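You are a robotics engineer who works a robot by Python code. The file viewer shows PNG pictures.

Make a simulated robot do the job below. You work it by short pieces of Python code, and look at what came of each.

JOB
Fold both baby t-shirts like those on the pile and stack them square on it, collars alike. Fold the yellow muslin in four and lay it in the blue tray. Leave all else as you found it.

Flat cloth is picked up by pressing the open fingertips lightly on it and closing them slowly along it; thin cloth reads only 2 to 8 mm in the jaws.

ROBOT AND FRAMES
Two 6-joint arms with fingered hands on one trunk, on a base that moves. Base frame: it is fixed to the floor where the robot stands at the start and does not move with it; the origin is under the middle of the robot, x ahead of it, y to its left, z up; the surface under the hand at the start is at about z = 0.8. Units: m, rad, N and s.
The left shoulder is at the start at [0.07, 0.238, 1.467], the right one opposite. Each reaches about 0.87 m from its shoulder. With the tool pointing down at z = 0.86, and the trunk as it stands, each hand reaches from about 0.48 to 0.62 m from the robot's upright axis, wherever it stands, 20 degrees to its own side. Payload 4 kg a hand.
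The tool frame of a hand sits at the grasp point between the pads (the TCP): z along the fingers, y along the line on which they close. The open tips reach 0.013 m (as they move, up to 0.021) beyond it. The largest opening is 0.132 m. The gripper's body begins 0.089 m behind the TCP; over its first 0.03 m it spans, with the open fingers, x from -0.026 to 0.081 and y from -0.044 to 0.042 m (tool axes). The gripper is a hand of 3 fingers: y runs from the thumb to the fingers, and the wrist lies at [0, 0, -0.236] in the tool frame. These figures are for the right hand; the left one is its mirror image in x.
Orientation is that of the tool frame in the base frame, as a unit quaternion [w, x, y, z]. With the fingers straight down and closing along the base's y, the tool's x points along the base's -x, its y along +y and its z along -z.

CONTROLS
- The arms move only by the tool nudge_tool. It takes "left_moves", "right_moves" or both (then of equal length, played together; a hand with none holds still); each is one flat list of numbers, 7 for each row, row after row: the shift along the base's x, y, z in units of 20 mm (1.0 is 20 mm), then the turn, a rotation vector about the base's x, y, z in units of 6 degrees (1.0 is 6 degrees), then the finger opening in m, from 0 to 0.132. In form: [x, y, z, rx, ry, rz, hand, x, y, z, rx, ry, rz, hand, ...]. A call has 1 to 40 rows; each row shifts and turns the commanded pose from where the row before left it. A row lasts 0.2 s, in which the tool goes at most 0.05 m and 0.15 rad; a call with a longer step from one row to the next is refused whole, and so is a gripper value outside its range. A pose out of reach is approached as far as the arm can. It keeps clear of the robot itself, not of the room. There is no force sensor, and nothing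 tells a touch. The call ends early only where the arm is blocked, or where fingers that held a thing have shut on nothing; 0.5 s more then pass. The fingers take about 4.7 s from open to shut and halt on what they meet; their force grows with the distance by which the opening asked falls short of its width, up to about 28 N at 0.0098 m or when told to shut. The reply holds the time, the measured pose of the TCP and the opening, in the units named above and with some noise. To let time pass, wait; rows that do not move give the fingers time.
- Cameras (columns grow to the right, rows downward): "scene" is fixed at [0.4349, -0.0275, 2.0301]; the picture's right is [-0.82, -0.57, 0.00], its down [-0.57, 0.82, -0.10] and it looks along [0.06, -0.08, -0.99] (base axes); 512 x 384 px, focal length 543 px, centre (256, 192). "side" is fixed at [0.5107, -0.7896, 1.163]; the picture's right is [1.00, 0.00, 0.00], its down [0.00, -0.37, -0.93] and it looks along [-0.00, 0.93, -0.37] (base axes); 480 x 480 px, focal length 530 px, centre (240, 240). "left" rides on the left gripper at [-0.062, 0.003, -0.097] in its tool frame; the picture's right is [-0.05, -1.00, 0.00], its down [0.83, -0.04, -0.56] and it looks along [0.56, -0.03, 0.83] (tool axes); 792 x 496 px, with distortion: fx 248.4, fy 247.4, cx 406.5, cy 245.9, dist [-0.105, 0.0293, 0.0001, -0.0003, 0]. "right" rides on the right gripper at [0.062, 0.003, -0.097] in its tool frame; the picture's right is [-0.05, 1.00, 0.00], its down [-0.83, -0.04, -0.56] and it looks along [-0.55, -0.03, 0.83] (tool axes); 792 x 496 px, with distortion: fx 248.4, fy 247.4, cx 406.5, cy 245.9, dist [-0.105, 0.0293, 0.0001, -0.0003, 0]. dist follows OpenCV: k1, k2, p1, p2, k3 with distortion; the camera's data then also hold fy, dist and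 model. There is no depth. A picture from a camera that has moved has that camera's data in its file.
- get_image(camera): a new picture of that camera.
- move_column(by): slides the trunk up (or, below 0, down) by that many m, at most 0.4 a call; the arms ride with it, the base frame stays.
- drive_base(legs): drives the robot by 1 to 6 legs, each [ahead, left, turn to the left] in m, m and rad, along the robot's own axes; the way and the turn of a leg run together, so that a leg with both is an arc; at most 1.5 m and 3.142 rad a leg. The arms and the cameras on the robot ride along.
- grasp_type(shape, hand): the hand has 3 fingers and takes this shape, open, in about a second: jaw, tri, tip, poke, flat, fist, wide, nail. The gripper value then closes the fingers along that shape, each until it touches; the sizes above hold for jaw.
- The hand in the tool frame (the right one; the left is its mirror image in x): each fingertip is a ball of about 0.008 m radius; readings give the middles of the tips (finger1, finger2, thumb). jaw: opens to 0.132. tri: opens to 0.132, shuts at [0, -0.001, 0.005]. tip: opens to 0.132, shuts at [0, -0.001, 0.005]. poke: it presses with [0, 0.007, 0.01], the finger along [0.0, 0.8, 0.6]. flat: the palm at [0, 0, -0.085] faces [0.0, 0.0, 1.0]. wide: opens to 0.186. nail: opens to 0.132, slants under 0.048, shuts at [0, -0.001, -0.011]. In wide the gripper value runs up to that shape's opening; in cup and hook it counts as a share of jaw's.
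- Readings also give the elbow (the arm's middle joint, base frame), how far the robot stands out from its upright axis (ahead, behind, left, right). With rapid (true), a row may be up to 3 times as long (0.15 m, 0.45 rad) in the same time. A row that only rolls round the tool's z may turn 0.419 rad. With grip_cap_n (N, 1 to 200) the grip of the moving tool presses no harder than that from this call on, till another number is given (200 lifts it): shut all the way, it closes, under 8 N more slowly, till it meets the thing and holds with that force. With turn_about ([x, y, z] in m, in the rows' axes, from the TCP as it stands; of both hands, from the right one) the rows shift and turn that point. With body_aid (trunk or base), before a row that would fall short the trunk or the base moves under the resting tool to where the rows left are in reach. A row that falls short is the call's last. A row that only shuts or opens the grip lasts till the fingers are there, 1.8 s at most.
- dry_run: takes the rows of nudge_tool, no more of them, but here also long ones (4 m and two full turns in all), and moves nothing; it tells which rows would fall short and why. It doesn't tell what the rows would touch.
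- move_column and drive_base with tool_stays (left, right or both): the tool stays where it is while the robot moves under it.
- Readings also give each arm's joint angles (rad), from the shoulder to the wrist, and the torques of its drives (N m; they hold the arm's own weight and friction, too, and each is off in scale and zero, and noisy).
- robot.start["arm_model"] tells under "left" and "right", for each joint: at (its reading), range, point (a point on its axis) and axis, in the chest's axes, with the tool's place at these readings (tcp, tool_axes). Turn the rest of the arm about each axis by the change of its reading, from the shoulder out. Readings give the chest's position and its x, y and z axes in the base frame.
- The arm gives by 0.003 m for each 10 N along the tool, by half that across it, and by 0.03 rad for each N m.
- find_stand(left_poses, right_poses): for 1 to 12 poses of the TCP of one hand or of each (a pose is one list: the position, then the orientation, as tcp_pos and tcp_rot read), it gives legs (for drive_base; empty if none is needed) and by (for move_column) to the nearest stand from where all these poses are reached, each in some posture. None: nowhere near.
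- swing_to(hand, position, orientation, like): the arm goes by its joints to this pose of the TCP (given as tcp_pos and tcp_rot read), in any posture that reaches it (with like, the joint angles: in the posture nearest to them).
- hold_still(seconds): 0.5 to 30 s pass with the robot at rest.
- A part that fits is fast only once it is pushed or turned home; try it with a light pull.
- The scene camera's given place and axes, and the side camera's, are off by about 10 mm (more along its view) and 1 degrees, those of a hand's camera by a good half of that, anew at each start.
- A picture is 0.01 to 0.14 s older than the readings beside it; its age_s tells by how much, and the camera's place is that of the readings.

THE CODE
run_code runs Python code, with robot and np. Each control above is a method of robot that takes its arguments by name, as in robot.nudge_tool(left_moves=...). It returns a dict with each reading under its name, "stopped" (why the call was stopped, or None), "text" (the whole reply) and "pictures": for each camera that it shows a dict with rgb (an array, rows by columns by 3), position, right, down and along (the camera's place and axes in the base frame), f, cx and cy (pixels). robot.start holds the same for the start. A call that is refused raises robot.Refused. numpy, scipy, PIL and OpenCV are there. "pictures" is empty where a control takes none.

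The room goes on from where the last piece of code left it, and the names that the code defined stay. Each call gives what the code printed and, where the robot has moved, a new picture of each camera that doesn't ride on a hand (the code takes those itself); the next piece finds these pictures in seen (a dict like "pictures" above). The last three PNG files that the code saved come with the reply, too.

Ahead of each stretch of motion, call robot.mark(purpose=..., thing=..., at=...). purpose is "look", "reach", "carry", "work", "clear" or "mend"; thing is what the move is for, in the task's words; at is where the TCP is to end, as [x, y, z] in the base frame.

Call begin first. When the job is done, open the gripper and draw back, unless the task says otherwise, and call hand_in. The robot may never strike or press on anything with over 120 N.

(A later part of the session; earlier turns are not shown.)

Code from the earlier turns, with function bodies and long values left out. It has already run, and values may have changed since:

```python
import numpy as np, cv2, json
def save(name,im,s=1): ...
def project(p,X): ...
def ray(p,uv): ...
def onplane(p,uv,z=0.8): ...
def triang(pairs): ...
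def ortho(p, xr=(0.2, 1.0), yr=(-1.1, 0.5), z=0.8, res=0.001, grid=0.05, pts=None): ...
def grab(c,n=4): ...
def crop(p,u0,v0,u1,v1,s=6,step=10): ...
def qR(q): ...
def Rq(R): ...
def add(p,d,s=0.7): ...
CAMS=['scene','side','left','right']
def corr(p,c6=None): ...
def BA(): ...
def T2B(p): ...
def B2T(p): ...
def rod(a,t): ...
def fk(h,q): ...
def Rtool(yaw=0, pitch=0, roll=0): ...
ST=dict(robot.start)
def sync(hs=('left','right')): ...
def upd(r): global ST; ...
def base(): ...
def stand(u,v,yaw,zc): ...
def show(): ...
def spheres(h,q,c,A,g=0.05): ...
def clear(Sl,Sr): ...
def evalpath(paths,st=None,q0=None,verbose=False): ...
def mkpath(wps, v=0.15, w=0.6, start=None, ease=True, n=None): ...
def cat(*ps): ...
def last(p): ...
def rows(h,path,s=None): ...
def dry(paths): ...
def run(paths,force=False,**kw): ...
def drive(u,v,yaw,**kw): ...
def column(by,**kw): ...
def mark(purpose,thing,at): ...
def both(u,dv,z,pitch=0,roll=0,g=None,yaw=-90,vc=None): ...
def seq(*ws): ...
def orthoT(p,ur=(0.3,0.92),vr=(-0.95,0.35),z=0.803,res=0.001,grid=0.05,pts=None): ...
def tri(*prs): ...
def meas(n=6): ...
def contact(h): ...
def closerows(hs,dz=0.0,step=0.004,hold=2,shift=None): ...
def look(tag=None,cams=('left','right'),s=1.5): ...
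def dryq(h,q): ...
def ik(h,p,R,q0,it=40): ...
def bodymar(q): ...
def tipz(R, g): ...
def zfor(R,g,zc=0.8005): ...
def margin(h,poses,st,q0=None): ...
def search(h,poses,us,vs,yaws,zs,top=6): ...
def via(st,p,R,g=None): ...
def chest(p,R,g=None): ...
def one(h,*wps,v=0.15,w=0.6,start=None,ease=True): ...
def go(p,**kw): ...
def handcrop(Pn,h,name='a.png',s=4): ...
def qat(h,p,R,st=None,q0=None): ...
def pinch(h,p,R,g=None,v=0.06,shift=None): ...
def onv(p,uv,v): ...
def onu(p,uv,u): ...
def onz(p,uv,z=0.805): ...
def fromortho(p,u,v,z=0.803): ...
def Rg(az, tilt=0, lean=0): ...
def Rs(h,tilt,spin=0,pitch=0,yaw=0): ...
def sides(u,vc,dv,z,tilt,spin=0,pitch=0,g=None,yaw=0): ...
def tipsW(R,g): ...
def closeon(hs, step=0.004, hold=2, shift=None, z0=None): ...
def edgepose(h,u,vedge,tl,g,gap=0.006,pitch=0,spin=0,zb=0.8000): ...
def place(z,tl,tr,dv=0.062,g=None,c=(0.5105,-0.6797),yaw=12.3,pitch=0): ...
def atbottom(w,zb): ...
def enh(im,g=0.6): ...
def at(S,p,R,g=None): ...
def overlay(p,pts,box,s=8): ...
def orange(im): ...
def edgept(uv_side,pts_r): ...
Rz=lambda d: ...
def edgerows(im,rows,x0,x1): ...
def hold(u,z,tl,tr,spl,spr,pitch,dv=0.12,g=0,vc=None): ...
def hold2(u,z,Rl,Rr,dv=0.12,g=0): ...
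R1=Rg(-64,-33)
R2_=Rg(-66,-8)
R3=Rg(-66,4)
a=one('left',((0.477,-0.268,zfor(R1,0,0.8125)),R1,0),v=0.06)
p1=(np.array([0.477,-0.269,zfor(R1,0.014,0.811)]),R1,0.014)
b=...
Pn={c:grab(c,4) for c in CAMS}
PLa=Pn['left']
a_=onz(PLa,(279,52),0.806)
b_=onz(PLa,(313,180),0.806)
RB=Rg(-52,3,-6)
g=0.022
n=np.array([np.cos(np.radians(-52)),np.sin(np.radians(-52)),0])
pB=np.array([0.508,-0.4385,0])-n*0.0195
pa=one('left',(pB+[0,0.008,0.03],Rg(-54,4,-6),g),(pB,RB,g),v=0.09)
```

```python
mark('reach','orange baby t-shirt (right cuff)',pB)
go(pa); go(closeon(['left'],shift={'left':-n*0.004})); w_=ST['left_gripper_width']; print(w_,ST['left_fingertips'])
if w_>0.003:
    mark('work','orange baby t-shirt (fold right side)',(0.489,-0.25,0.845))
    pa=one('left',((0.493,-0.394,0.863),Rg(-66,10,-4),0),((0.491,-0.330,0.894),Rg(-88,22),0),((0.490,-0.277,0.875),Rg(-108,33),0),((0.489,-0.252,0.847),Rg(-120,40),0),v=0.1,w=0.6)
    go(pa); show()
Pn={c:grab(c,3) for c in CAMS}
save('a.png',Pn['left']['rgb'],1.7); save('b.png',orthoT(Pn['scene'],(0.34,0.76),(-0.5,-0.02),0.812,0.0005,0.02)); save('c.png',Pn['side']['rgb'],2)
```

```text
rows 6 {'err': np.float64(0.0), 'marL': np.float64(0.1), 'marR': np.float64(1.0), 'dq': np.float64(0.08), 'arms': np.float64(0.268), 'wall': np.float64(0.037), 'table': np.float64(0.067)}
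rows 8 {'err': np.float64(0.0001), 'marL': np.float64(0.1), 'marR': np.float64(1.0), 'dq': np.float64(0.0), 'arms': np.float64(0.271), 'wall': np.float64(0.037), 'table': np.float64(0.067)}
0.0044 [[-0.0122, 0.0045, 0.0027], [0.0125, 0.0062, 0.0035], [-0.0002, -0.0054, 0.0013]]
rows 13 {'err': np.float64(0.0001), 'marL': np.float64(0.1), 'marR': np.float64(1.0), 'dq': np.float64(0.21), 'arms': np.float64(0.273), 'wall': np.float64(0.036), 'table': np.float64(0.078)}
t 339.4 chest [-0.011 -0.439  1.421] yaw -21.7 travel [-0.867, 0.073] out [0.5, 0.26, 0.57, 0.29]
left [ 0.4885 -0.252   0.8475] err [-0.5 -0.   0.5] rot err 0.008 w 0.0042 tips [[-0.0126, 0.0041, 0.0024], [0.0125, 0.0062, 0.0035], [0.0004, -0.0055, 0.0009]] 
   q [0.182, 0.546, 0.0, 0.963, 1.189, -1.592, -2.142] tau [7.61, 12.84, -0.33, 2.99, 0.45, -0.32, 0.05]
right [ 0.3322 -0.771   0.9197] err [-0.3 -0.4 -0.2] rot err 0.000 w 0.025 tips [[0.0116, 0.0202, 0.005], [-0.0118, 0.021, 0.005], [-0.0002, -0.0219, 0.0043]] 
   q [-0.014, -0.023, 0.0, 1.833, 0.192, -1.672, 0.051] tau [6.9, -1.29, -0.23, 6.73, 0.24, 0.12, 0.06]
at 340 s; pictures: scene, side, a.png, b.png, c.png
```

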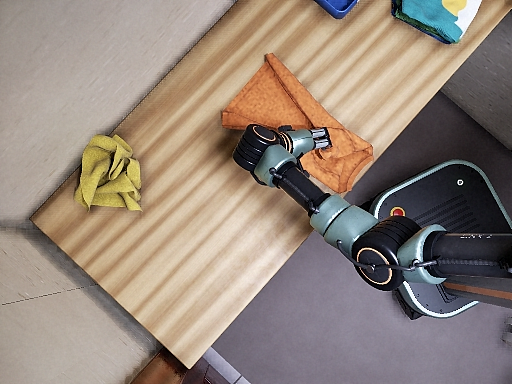

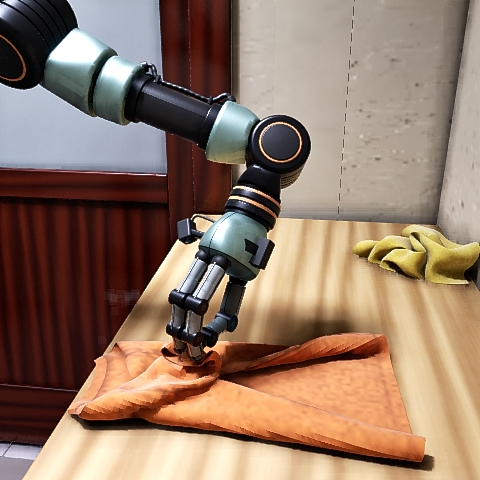

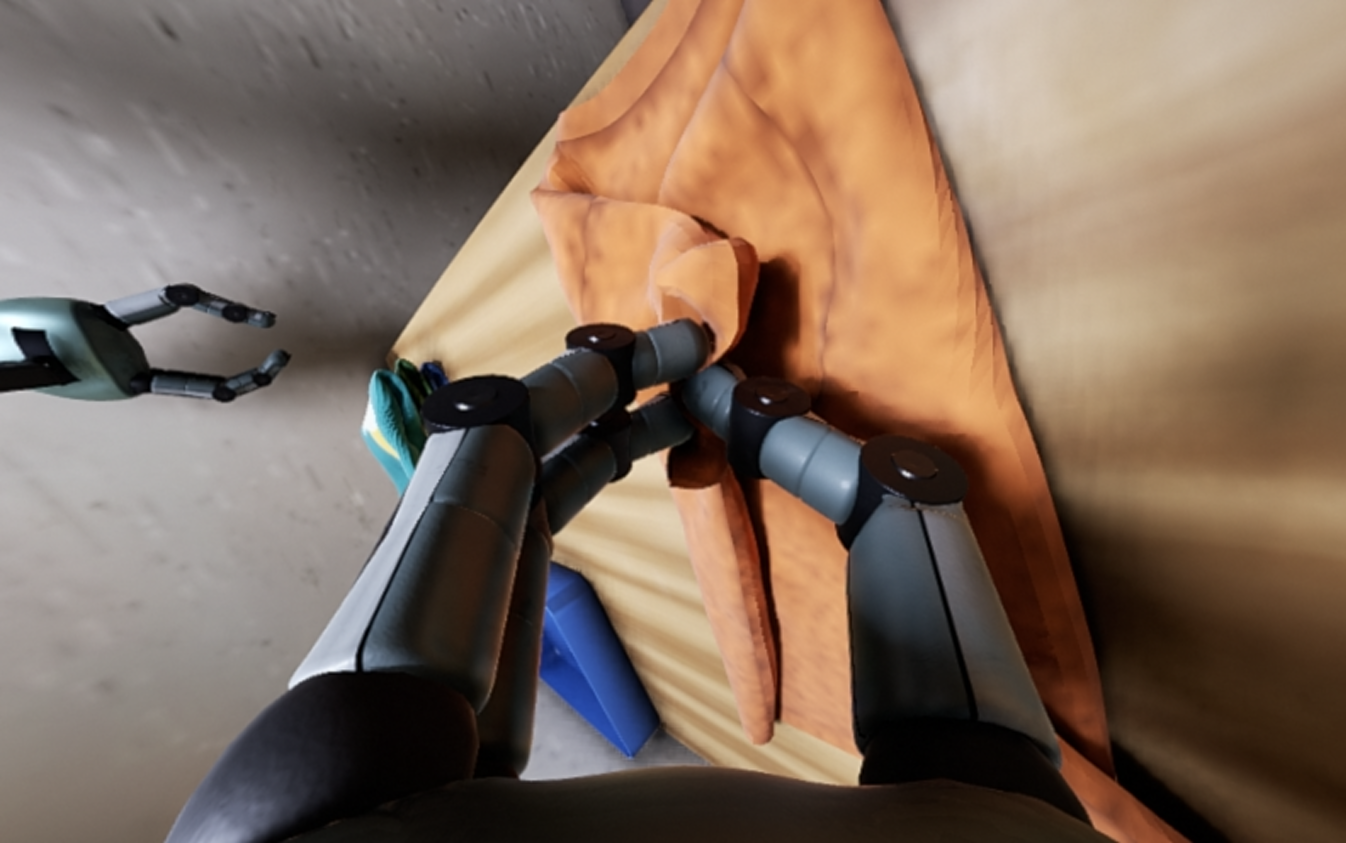

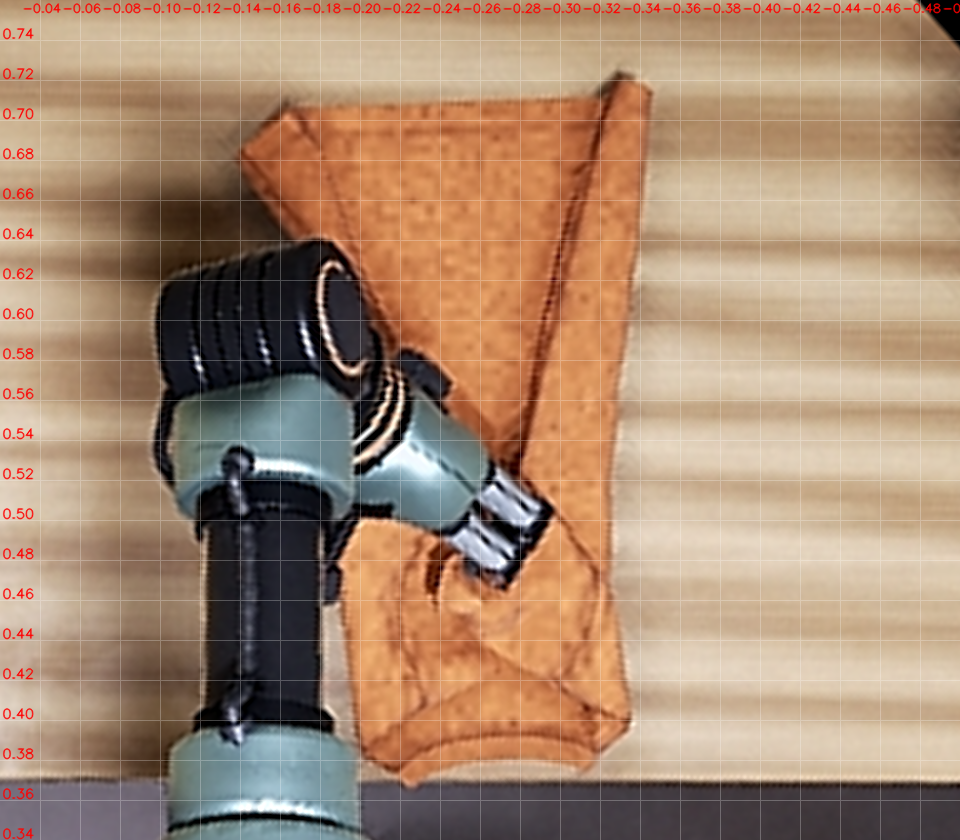

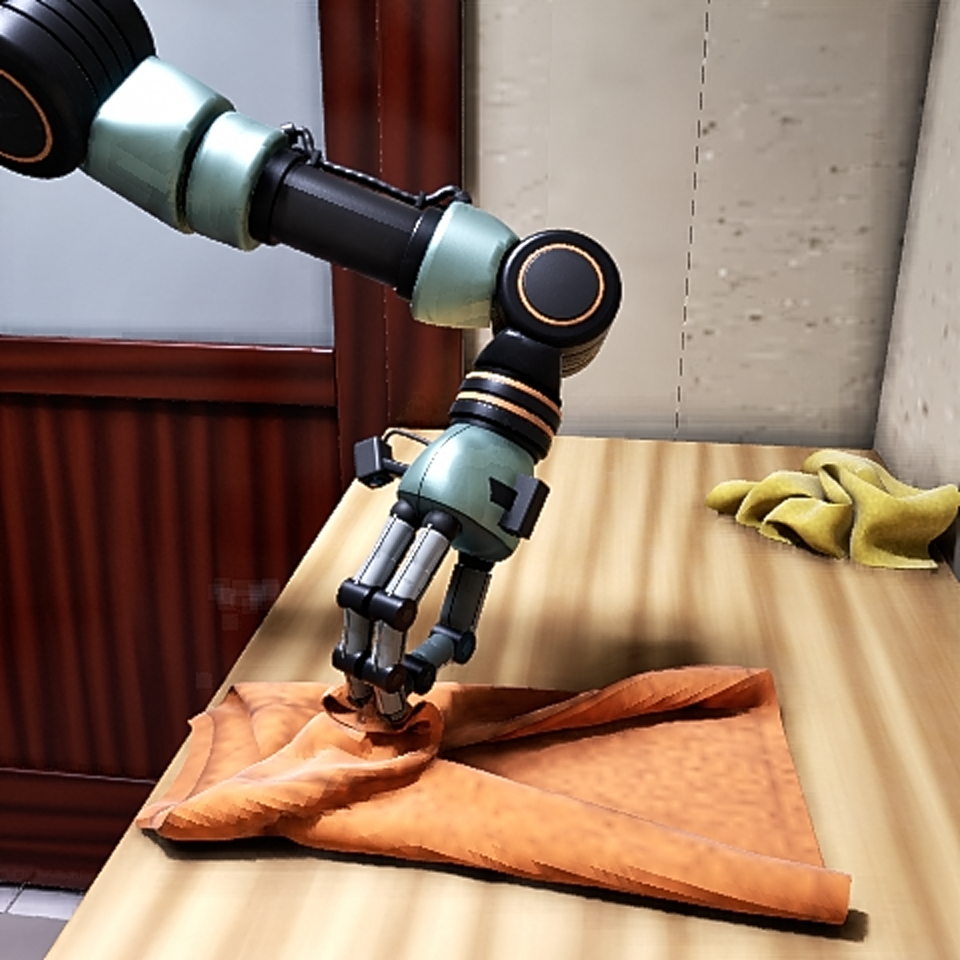

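```python
R1=Rg(-120,40); R2_=Rg(-118,10); R3=Rg(-116,-4)
a=one('left',((0.487,-0.262,zfor(R1,0,0.8175)),R1,0),v=0.05)
p1=(np.array([0.487,-0.261,zfor(R1,0.014,0.8165)]),R1,0.014)
b=one('left',((0.494,-0.240,zfor(R2_,0.02,0.8185)),R2_,0.02),((0.507,-0.205,zfor(R3,0.02,0.821)),R3,0.02),((0.56,-0.165,0.875),Rg(-115,0,8),0.024),v=0.07,w=0.5,start={'left':p1})
go(cat(a,{'left':[p1]},b)); show()
Pn={c:grab(c,4) for c in CAMS}
save('a.png',Pn['left']['rgb'],1.7); save('b.png',orthoT(Pn['scene'],(0.34,0.76),(-0.5,-0.02),0.812,0.0005,0.02)); save('c.png',Pn['side']['rgb'],2)
```

```text
rows 19 {'err': np.float64(0.0002), 'marL': np.float64(0.42), 'marR': np.float64(1.0), 'dq': np.float64(0.12), 'arms': np.float64(0.355), 'wall': np.float64(0.038), 'table': np.float64(0.067)}
t 343.8 chest [-0.011 -0.439  1.421] yaw -21.7 travel [-0.867, 0.073] out [0.5, 0.26, 0.53, 0.29]
left [ 0.5594 -0.1645  0.8756] err [-0.6  0.5  0.6] rot err 0.003 w 0.0225 tips [[-0.0126, 0.0191, 0.0061], [0.0127, 0.0192, 0.0056], [0.0001, -0.0209, 0.0042]] 
   q [-0.051, 0.665, 0.0, 1.497, 0.684, -1.325, -1.679] tau [5.67, 13.88, -0.16, 3.49, -0.13, -0.01, 0.08]
right [ 0.3323 -0.7712  0.9196] err [-0.1 -0.6 -0.3] rot err 0.000 w 0.025 tips [[0.0116, 0.0202, 0.005], [-0.0118, 0.021, 0.005], [-0.0002, -0.0219, 0.0043]] 
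   q [-0.012, -0.023, 0.0, 1.831, 0.192, -1.672, 0.051] tau [7.02, -1.05, -0.03, 6.2, 0.24, 0.13, 0.07]
at 344 s; pictures: scene, side, a.png, b.png, c.png
```

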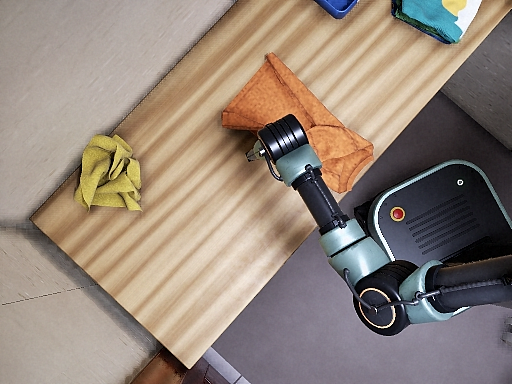

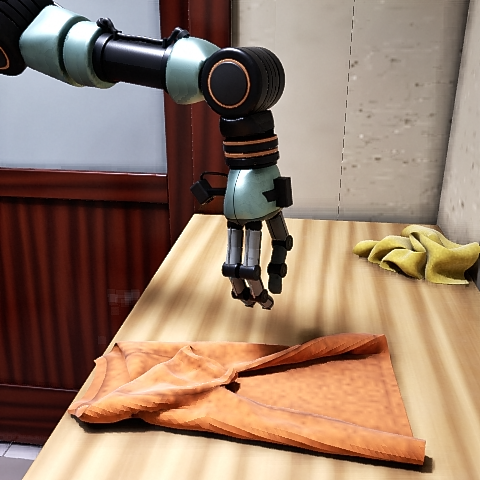

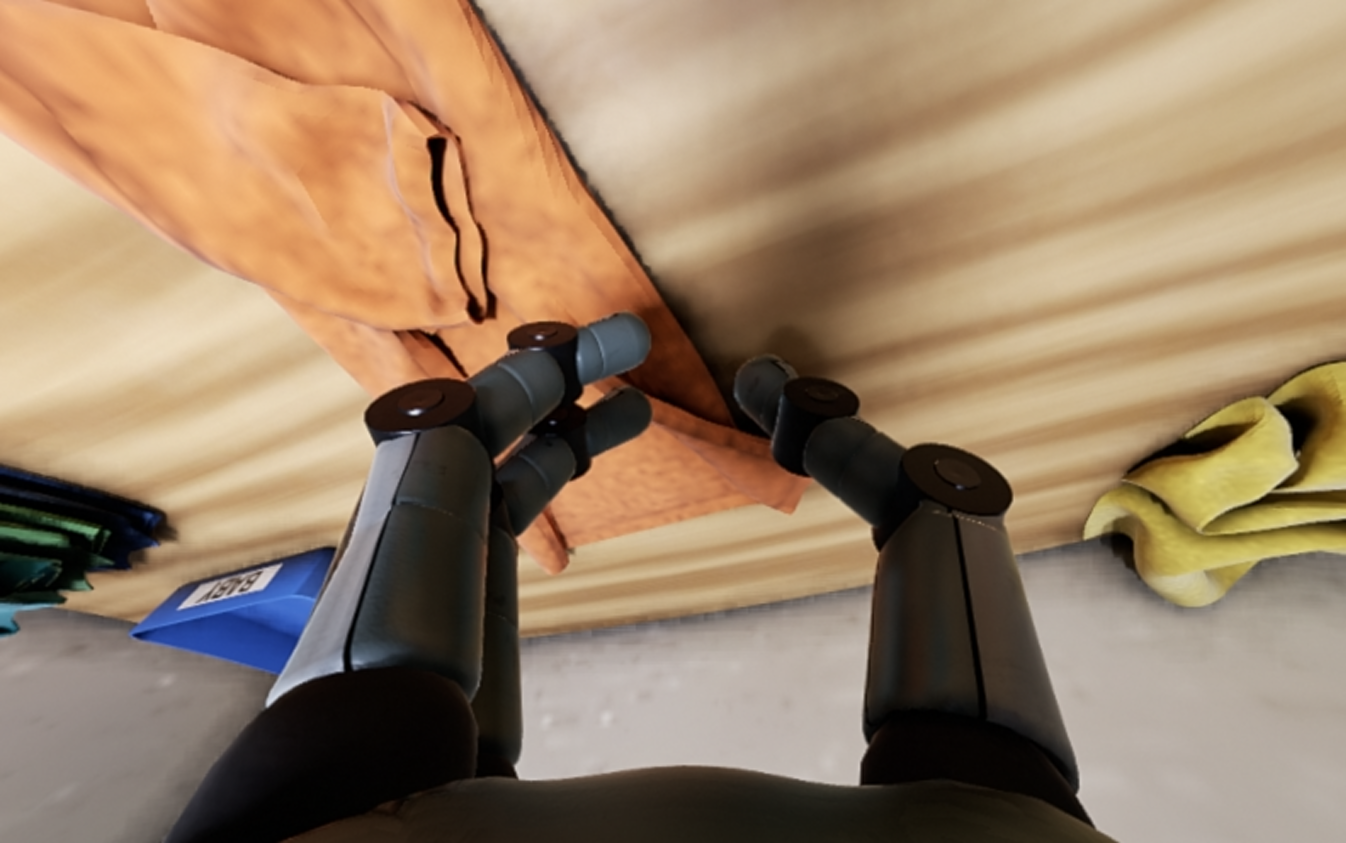

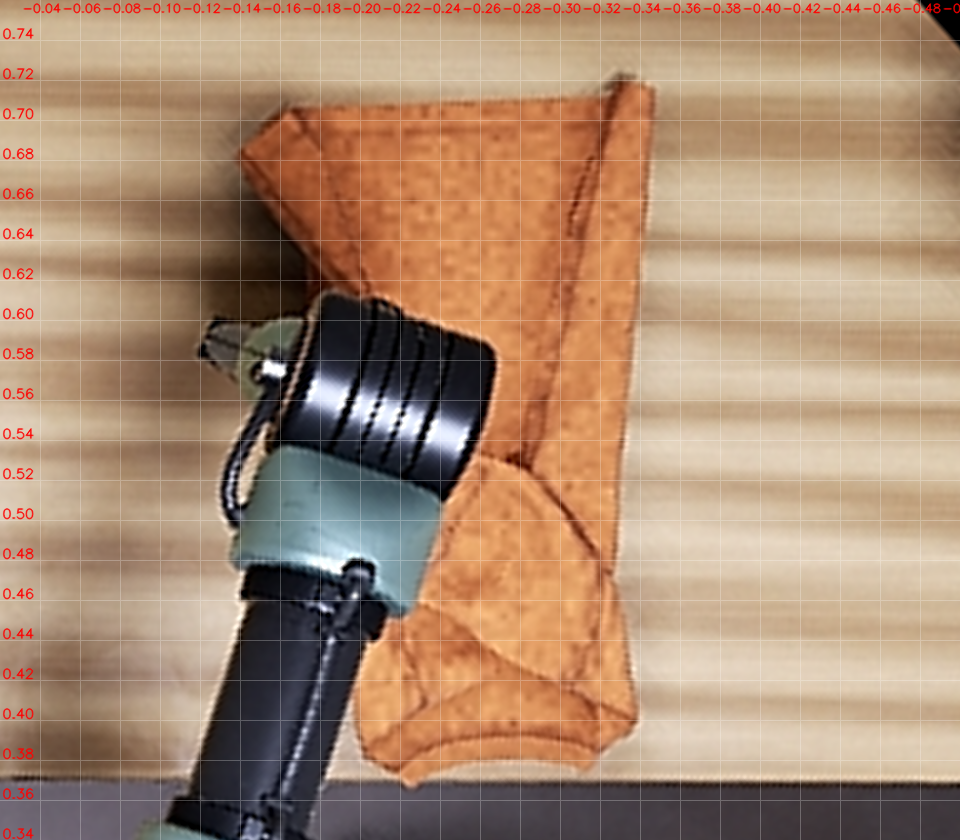

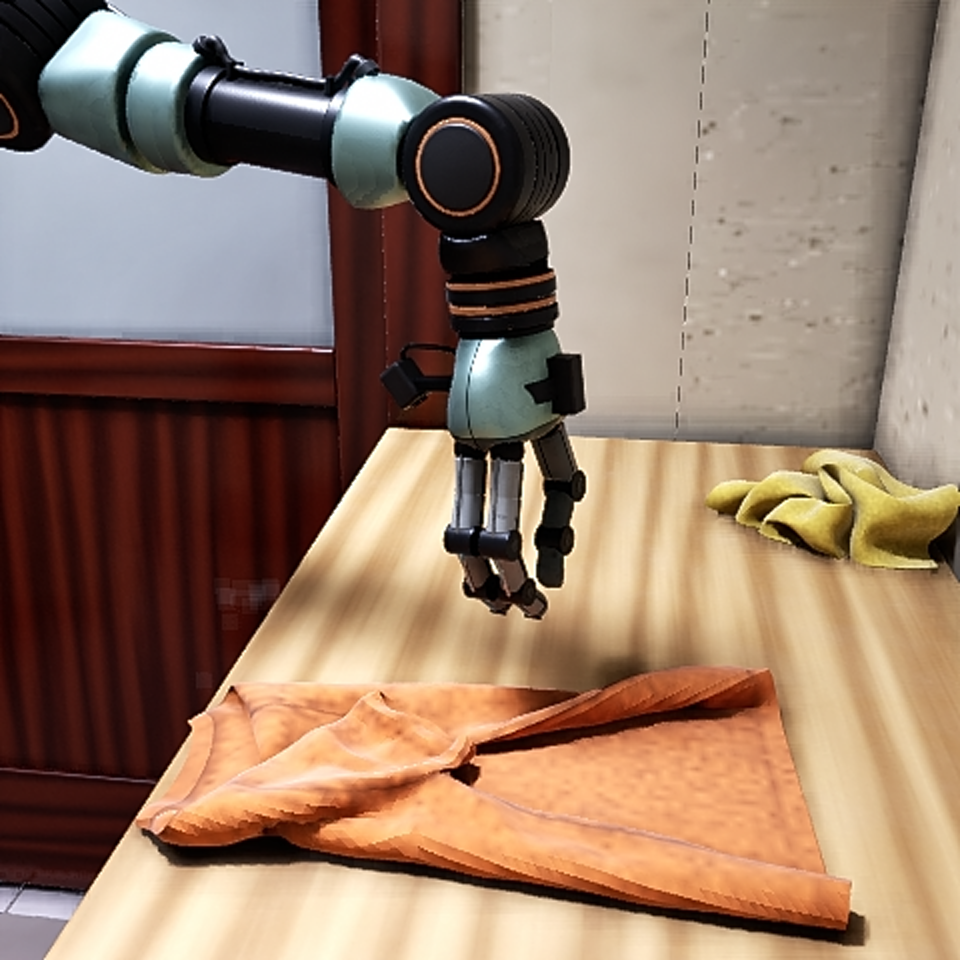

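```python
PLa=grab('left',8); Pd=grab('side',8); Ps=grab('scene',10)
save('a.png',enh(crop(PLa,300,200,500,350,s=5.5,step=10),1.1)); save('b.png',enh(crop(Pd,270,315,450,475,s=6,step=10),1.1)); save('c.png',orthoT(Ps,(0.58,0.75),(-0.37,-0.12),0.812,0.00025,0.01))
print('ridge end',tri((PLa,(466,302)),(Pd,(386,335))),'corner',onz(PLa,(476,284),0.803),tri((PLa,(476,284)),(Ps,fromortho(Ps,0.684,-0.139,0.812))))
print('right top',tri((Pd,(425,440)),(Ps,fromortho(Ps,0.72,-0.331,0.812))),tri((Pd,(425,440)),(PLa,(329,338))),onz(Pd,(424,464),0.802))
```

```text
ridge end (array([ 0.7033, -0.1622,  0.823 ]), array([0.0012, 0.0012])) corner [ 0.703  -0.1491  0.803 ] (array([ 0.6834, -0.1433,  0.8174]), array([0.005, 0.005]))
right top (array([ 0.7178, -0.3288,  0.8191]), array([0.0005, 0.0005])) (array([ 0.7162, -0.3325,  0.8223]), array([0., 0.])) [ 0.7165 -0.34    0.802 ]
at 344 s; pictures: a.png, b.png, c.png
```

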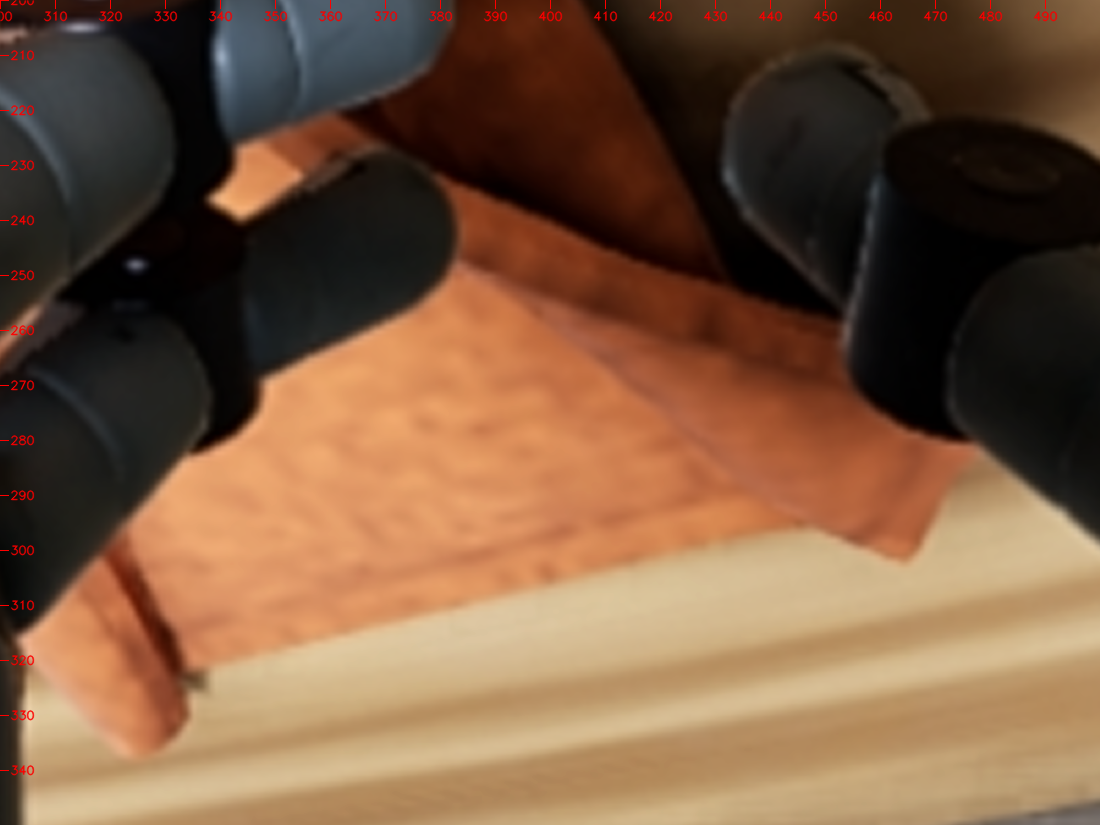

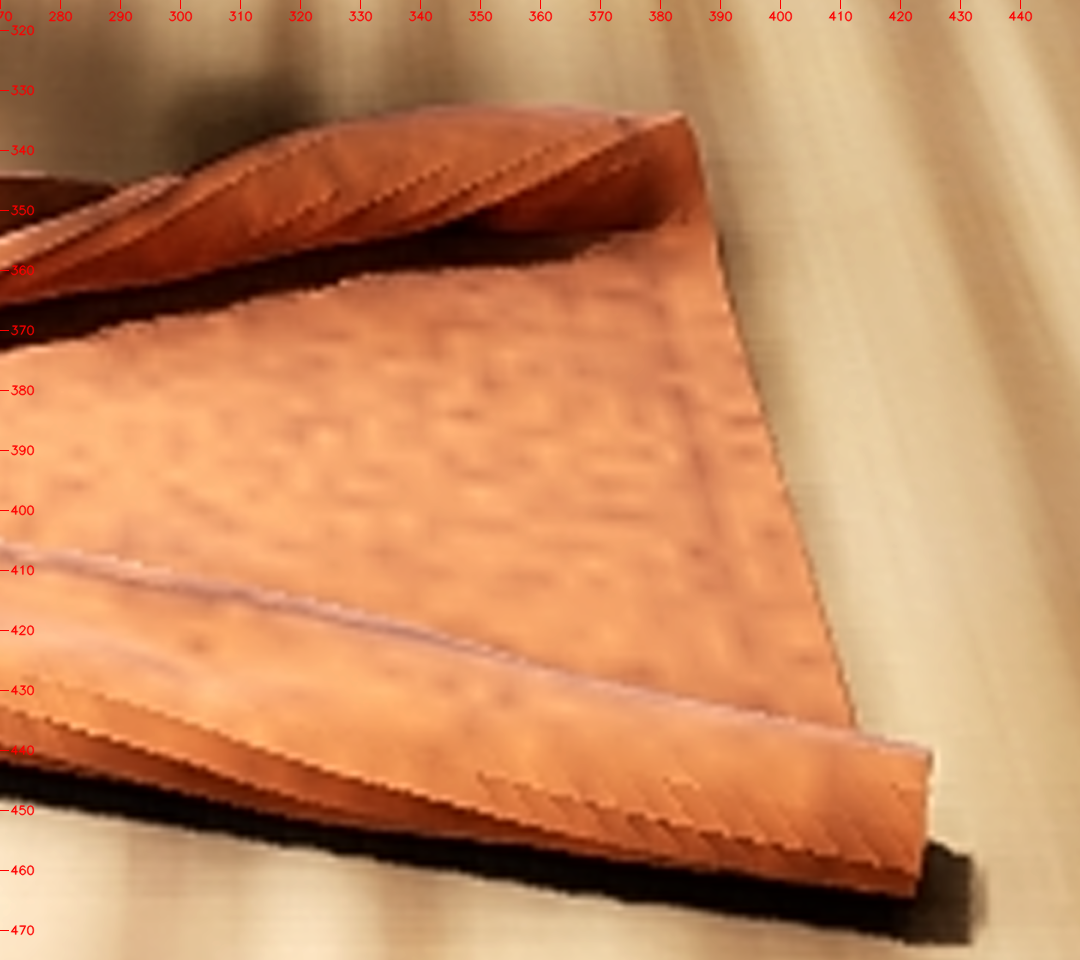

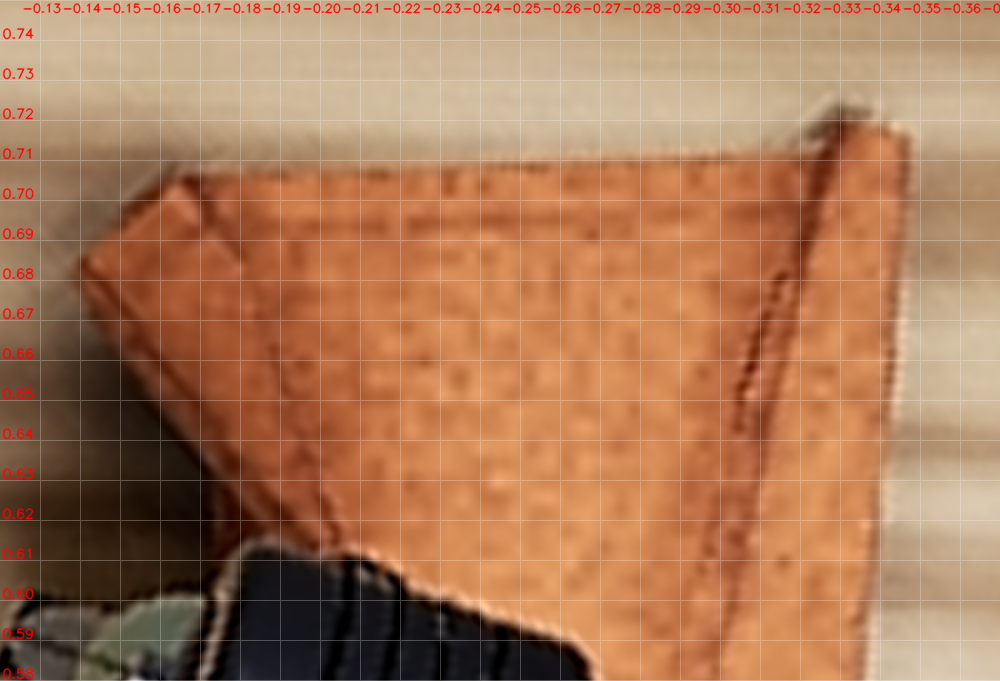

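```python
c_,A_=base()
for zc in(1.421,1.35,1.32):
  St=(np.array([c_[0],c_[1],zc]),A_)
  for ln in(0,10,20):
    print(zc,ln,[qat('left',p_,R_,St)[1:] for p_,R_ in[((0.677,-0.160,0.822),Rg(-56,35,ln*0.5)),((0.688,-0.185,0.865),Rg(-75,5,ln)),((0.693,-0.222,0.83),Rg(-88,-28,ln)),((0.70,-0.322,0.822),Rg(-100,35,ln)),((0.695,-0.28,0.828),Rg(-92,35,ln))]])
```

```text
1.421 0 [(0.0093, 0.03), (0.0002, 0.34), (0.0452, 0.4), (0.0937, 0.0), (0.0774, 0.0)]
1.421 10 [(0.0001, 0.43), (0.0, 0.67), (0.0191, 0.4), (0.0639, 0.0), (0.0454, 0.0)]
1.421 20 [(0.0001, 0.61), (0.0001, 0.62), (0.0001, 0.4), (0.0403, 0.0), (0.0221, 0.09)]
1.35 0 [(0.0001, 0.82), (0.0, 0.5), (0.0077, 0.27), (0.0517, 0.0), (0.0312, 0.0)]
1.35 10 [(0.0001, 0.82), (0.0001, 0.59), (0.0001, 0.45), (0.0175, 0.08), (0.0, 0.47)]
1.35 20 [(0.0001, 0.8), (0.0001, 0.69), (0.0, 0.39), (0.0002, 0.53), (0.0, 0.71)]
1.32 0 [(0.0002, 0.88), (0.0, 0.41), (0.0001, 0.45), (0.0346, 0.0), (0.0043, 0.22)]
1.32 10 [(0.0, 0.87), (0.0001, 0.51), (0.0, 0.46), (0.0001, 0.39), (0.0, 0.69)]
1.32 20 [(0.0, 0.85), (0.0, 0.65), (0.0, 0.4), (0.0, 0.69), (0.0, 0.73)]
at 344 s; pictures: none, as the robot has not moved
```

```python
RC=Rg(-56,38,4); g=0.024
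n=np.array([np.cos(np.radians(124)),np.sin(np.radians(124)),0])
pC=np.array([0.6775,-0.1595,zfor(RC,g,0.802)]); print(pC,pC+tipsW(RC,g))
pre=pC+n*0.028+[0,0,0.022]
mark('reach','orange baby t-shirt (left hem corner)',pC)
go(one('left',(pre+[0,0,0.07],RC,g),v=0.15,w=0.7)); column(-0.07); show()
PLa=grab('left',4)
save('a.png',overlay(PLa,[(pC+t,(0,0,255)) for t in tipsW(RC,g)],(260,80,540,330),s=3.6))
print(tri((PLa,tuple(fromortho(PLa,0.684,-0.14,0.817))),(Ps,fromortho(Ps,0.684,-0.139,0.812))),fromortho(PLa,0.684,-0.14,0.817))
```

```text
[ 0.6775     -0.1595      0.82604176] [[ 0.69747436 -0.16875049  0.83523162]
 [ 0.67762592 -0.18213843  0.83355746]
 [ 0.67055342 -0.14719525  0.81      ]]
rows 10 {'err': np.float64(0.0), 'marL': np.float64(0.7), 'marR': np.float64(1.0), 'dq': np.float64(0.1), 'arms': np.float64(0.355), 'wall': np.float64(0.037), 'table': np.float64(0.13)}
t 348.2 chest [-0.011 -0.439  1.352] yaw -21.7 travel [-0.797, 0.143] out [0.55, 0.26, 0.66, 0.29]
left [ 0.6613 -0.1369  0.8499] err [0. 0. 0.] rot err 0.000 w 0.0225 tips [[-0.0126, 0.0191, 0.0061], [0.0127, 0.0192, 0.0056], [0.0001, -0.0209, 0.0042]] 
   q [0.063, 0.826, 0.0, 1.093, 1.478, -0.941, -1.255] tau [7.31, 18.1, -0.05, 2.56, 0.4, 0.19, 0.03]
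right [ 0.3322 -0.7708  0.8506] err [0. 0. 0.] rot err 0.000 w 0.025 tips [[0.0116, 0.0202, 0.005], [-0.0118, 0.021, 0.005], [-0.0002, -0.0219, 0.0043]] 
   q [-0.012, -0.023, 0.0, 1.831, 0.194, -1.672, 0.051] tau [6.95, -0.57, -0.17, 5.91, 0.28, 0.2, 0.07]
(array([ 0.6828, -0.139 ,  0.8181]), array([0.0008, 0.0008])) [423.21415085 221.76518393]
at 348 s; pictures: scene, side, a.png
```

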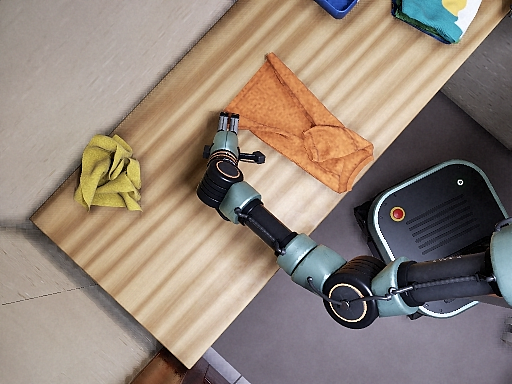

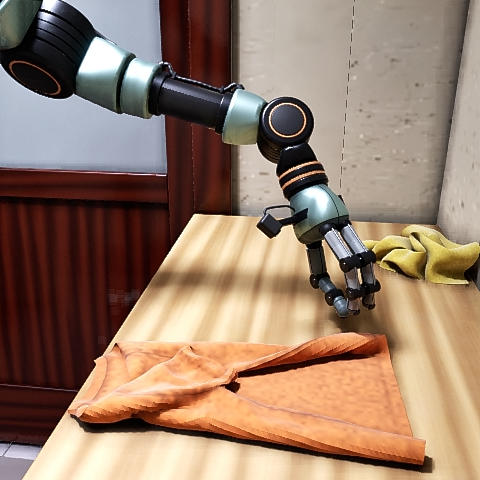

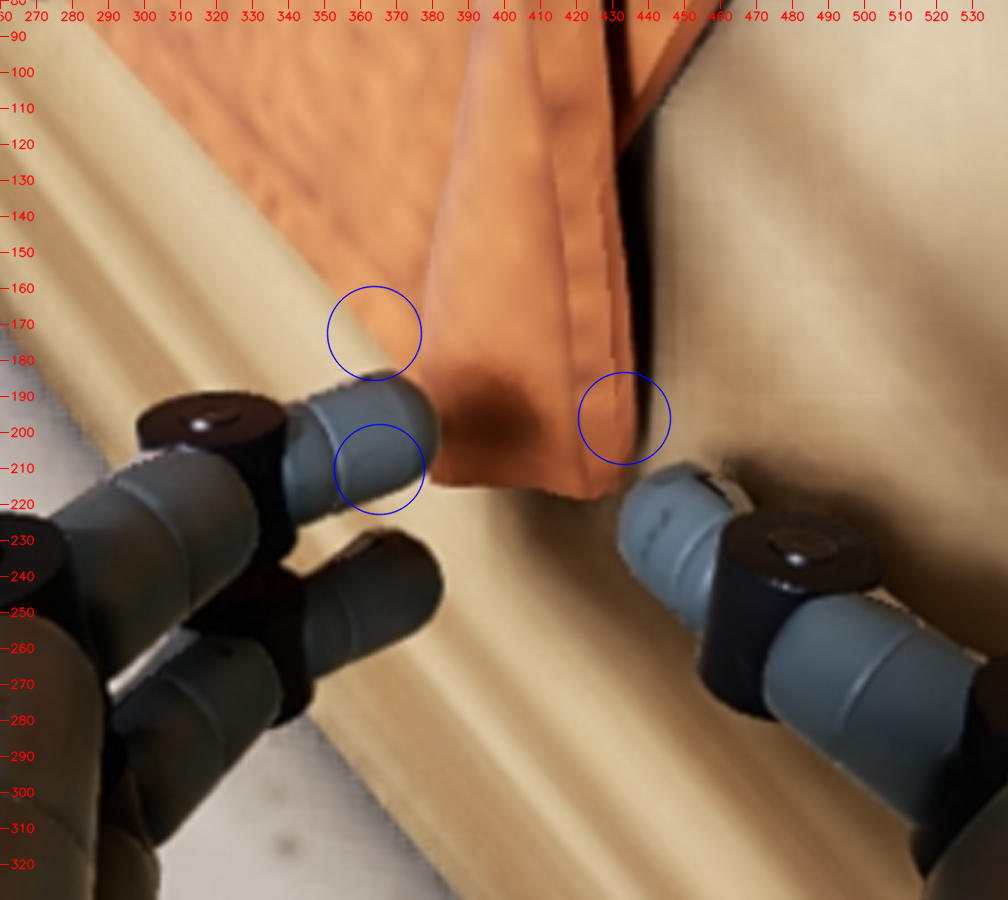

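```python
pC[2]=zfor(RC,g,0.801)
go(one('left',(pC+n*0.017+[0,0,0.002],RC,g),(pC+n*0.002,RC,g),v=0.06))
go(closeon(['left'],shift={'left':n*0.002})); w_=ST['left_gripper_width']; print(w_,ST['left_fingertips'])
PLa=grab('left',2); save('a.png',crop(PLa,260,80,540,330,s=3.6,step=20)); Pd=grab('side',2); save('b.png',crop(Pd,270,280,450,440,s=5,step=20))
```

```text
rows 5 {'err': np.float64(0.0001), 'marL': np.float64(0.83), 'marR': np.float64(1.0), 'dq': np.float64(0.06), 'arms': np.float64(0.355), 'wall': np.float64(0.038), 'table': np.float64(0.06)}
rows 8 {'err': np.float64(0.0001), 'marL': np.float64(0.83), 'marR': np.float64(1.0), 'dq': np.float64(0.01), 'arms': np.float64(0.355), 'wall': np.float64(0.037), 'table': np.float64(0.052)}
0.0061 [[-0.0123, 0.0064, 0.0033], [0.0126, 0.0065, 0.0031], [-0.0005, -0.0046, 0.0001]]
at 352 s; pictures: scene, side, a.png, b.png
```

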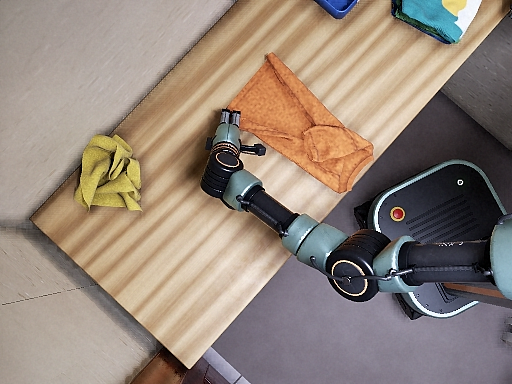

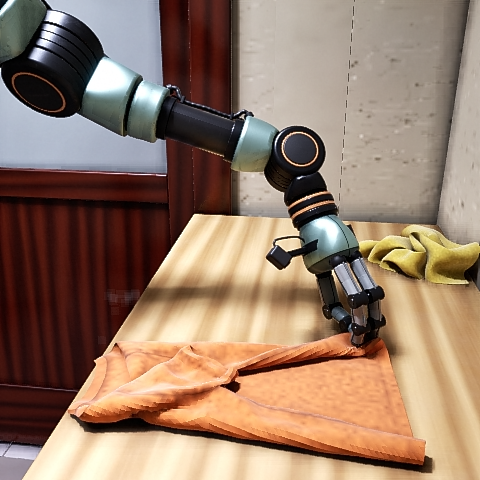

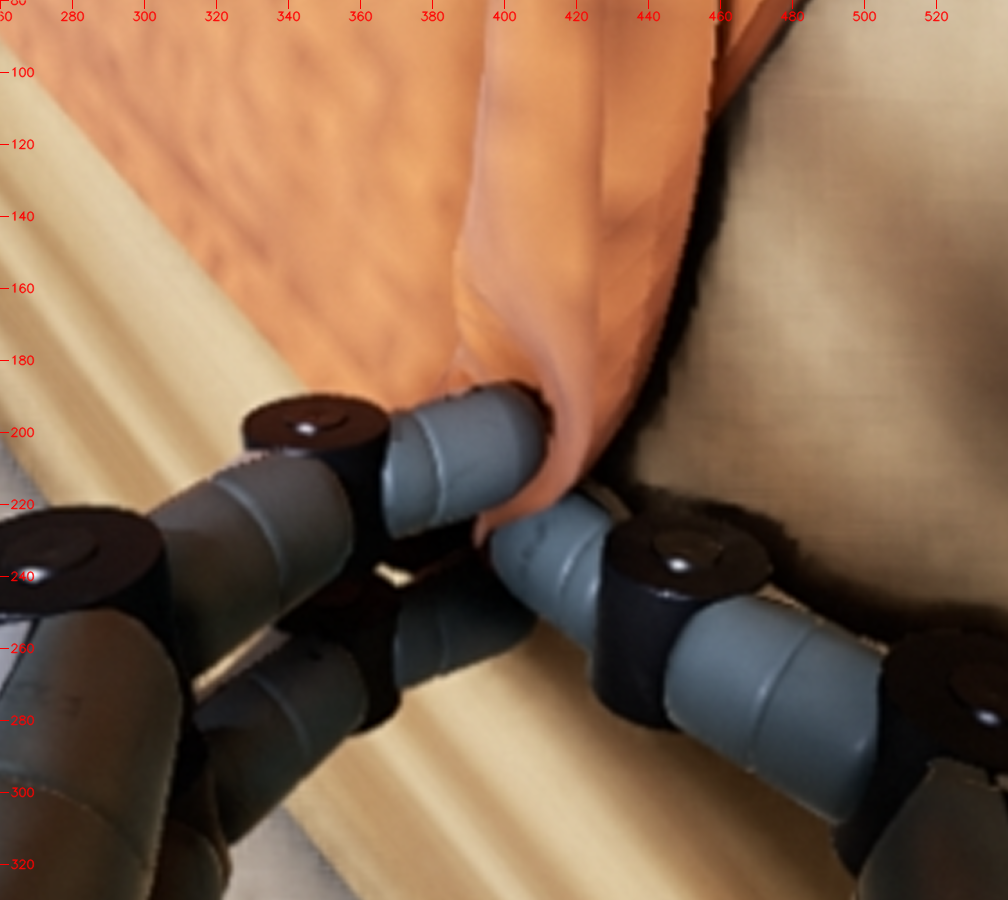

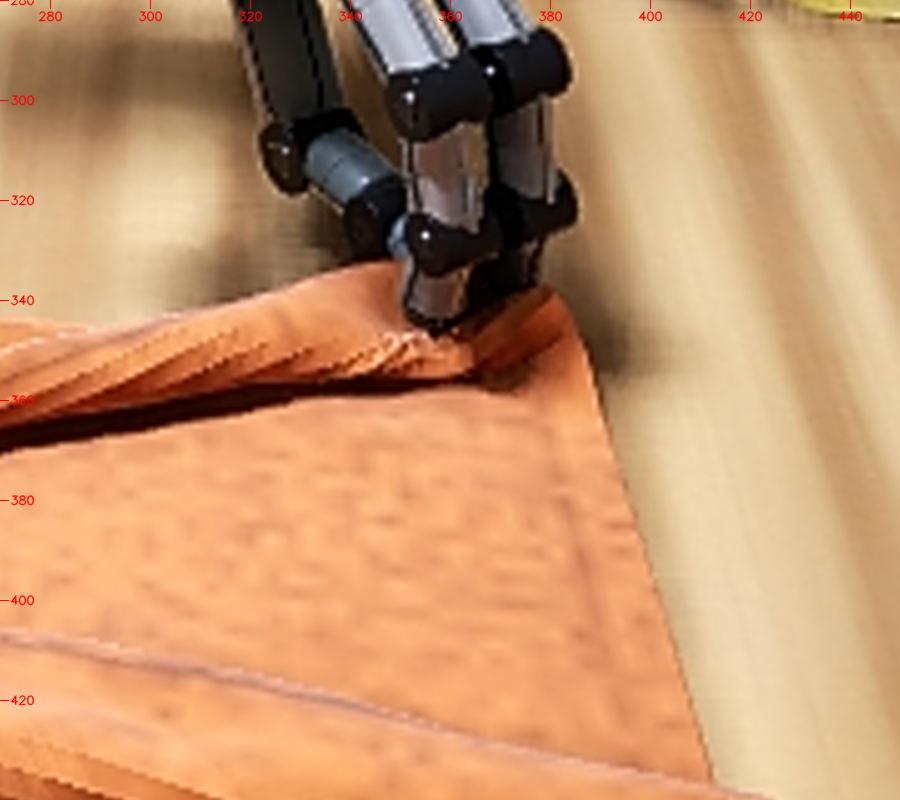

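```python
mark('work','orange baby t-shirt (fold left hem corner)',(0.689,-0.219,0.828))
pa=one('left',((0.682,-0.162,0.843),Rg(-64,18,6),0),((0.687,-0.186,0.853),Rg(-76,-6,10),0),((0.689,-0.219,0.832),Rg(-86,-32,12),0),v=0.07,w=0.6)
go(pa); show()
Pn={c:grab(c,3) for c in CAMS}
save('a.png',Pn['left']['rgb'],1.7); save('b.png',orthoT(Pn['scene'],(0.34,0.76),(-0.5,-0.02),0.812,0.0005,0.02)); save('c.png',Pn['side']['rgb'],2)
```

```text
rows 12 {'err': np.float64(0.0001), 'marL': np.float64(0.43), 'marR': np.float64(1.0), 'dq': np.float64(0.18), 'arms': np.float64(0.355), 'wall': np.float64(0.038), 'table': np.float64(0.06)}
t 354.5 chest [-0.011 -0.44   1.352] yaw -21.7 travel [-0.797, 0.143] out [0.63, 0.26, 0.49, 0.29]
left [ 0.6886 -0.2197  0.8315] err [-0.4 -0.7 -0.5] rot err 0.007 w 0.0038 tips [[-0.0123, 0.0064, 0.0033], [0.0126, 0.0043, 0.0038], [-0.0002, -0.0029, 0.0002]] 
   q [0.653, 0.166, 0.0, 0.719, -0.464, -1.414, -1.084] tau [13.94, 4.64, -0.33, 4.29, -0.57, -0.02, 0.01]
right [ 0.332  -0.7711  0.8501] err [-0.3 -0.3 -0.5] rot err 0.000 w 0.025 tips [[0.0116, 0.0202, 0.005], [-0.0118, 0.021, 0.005], [-0.0002, -0.0219, 0.0043]] 
   q [-0.014, -0.023, 0.0, 1.834, 0.192, -1.672, 0.051] tau [7.28, -0.41, -0.2, 6.07, 0.2, 0.13, 0.09]
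at 355 s; pictures: scene, side, a.png, b.png, c.png
```

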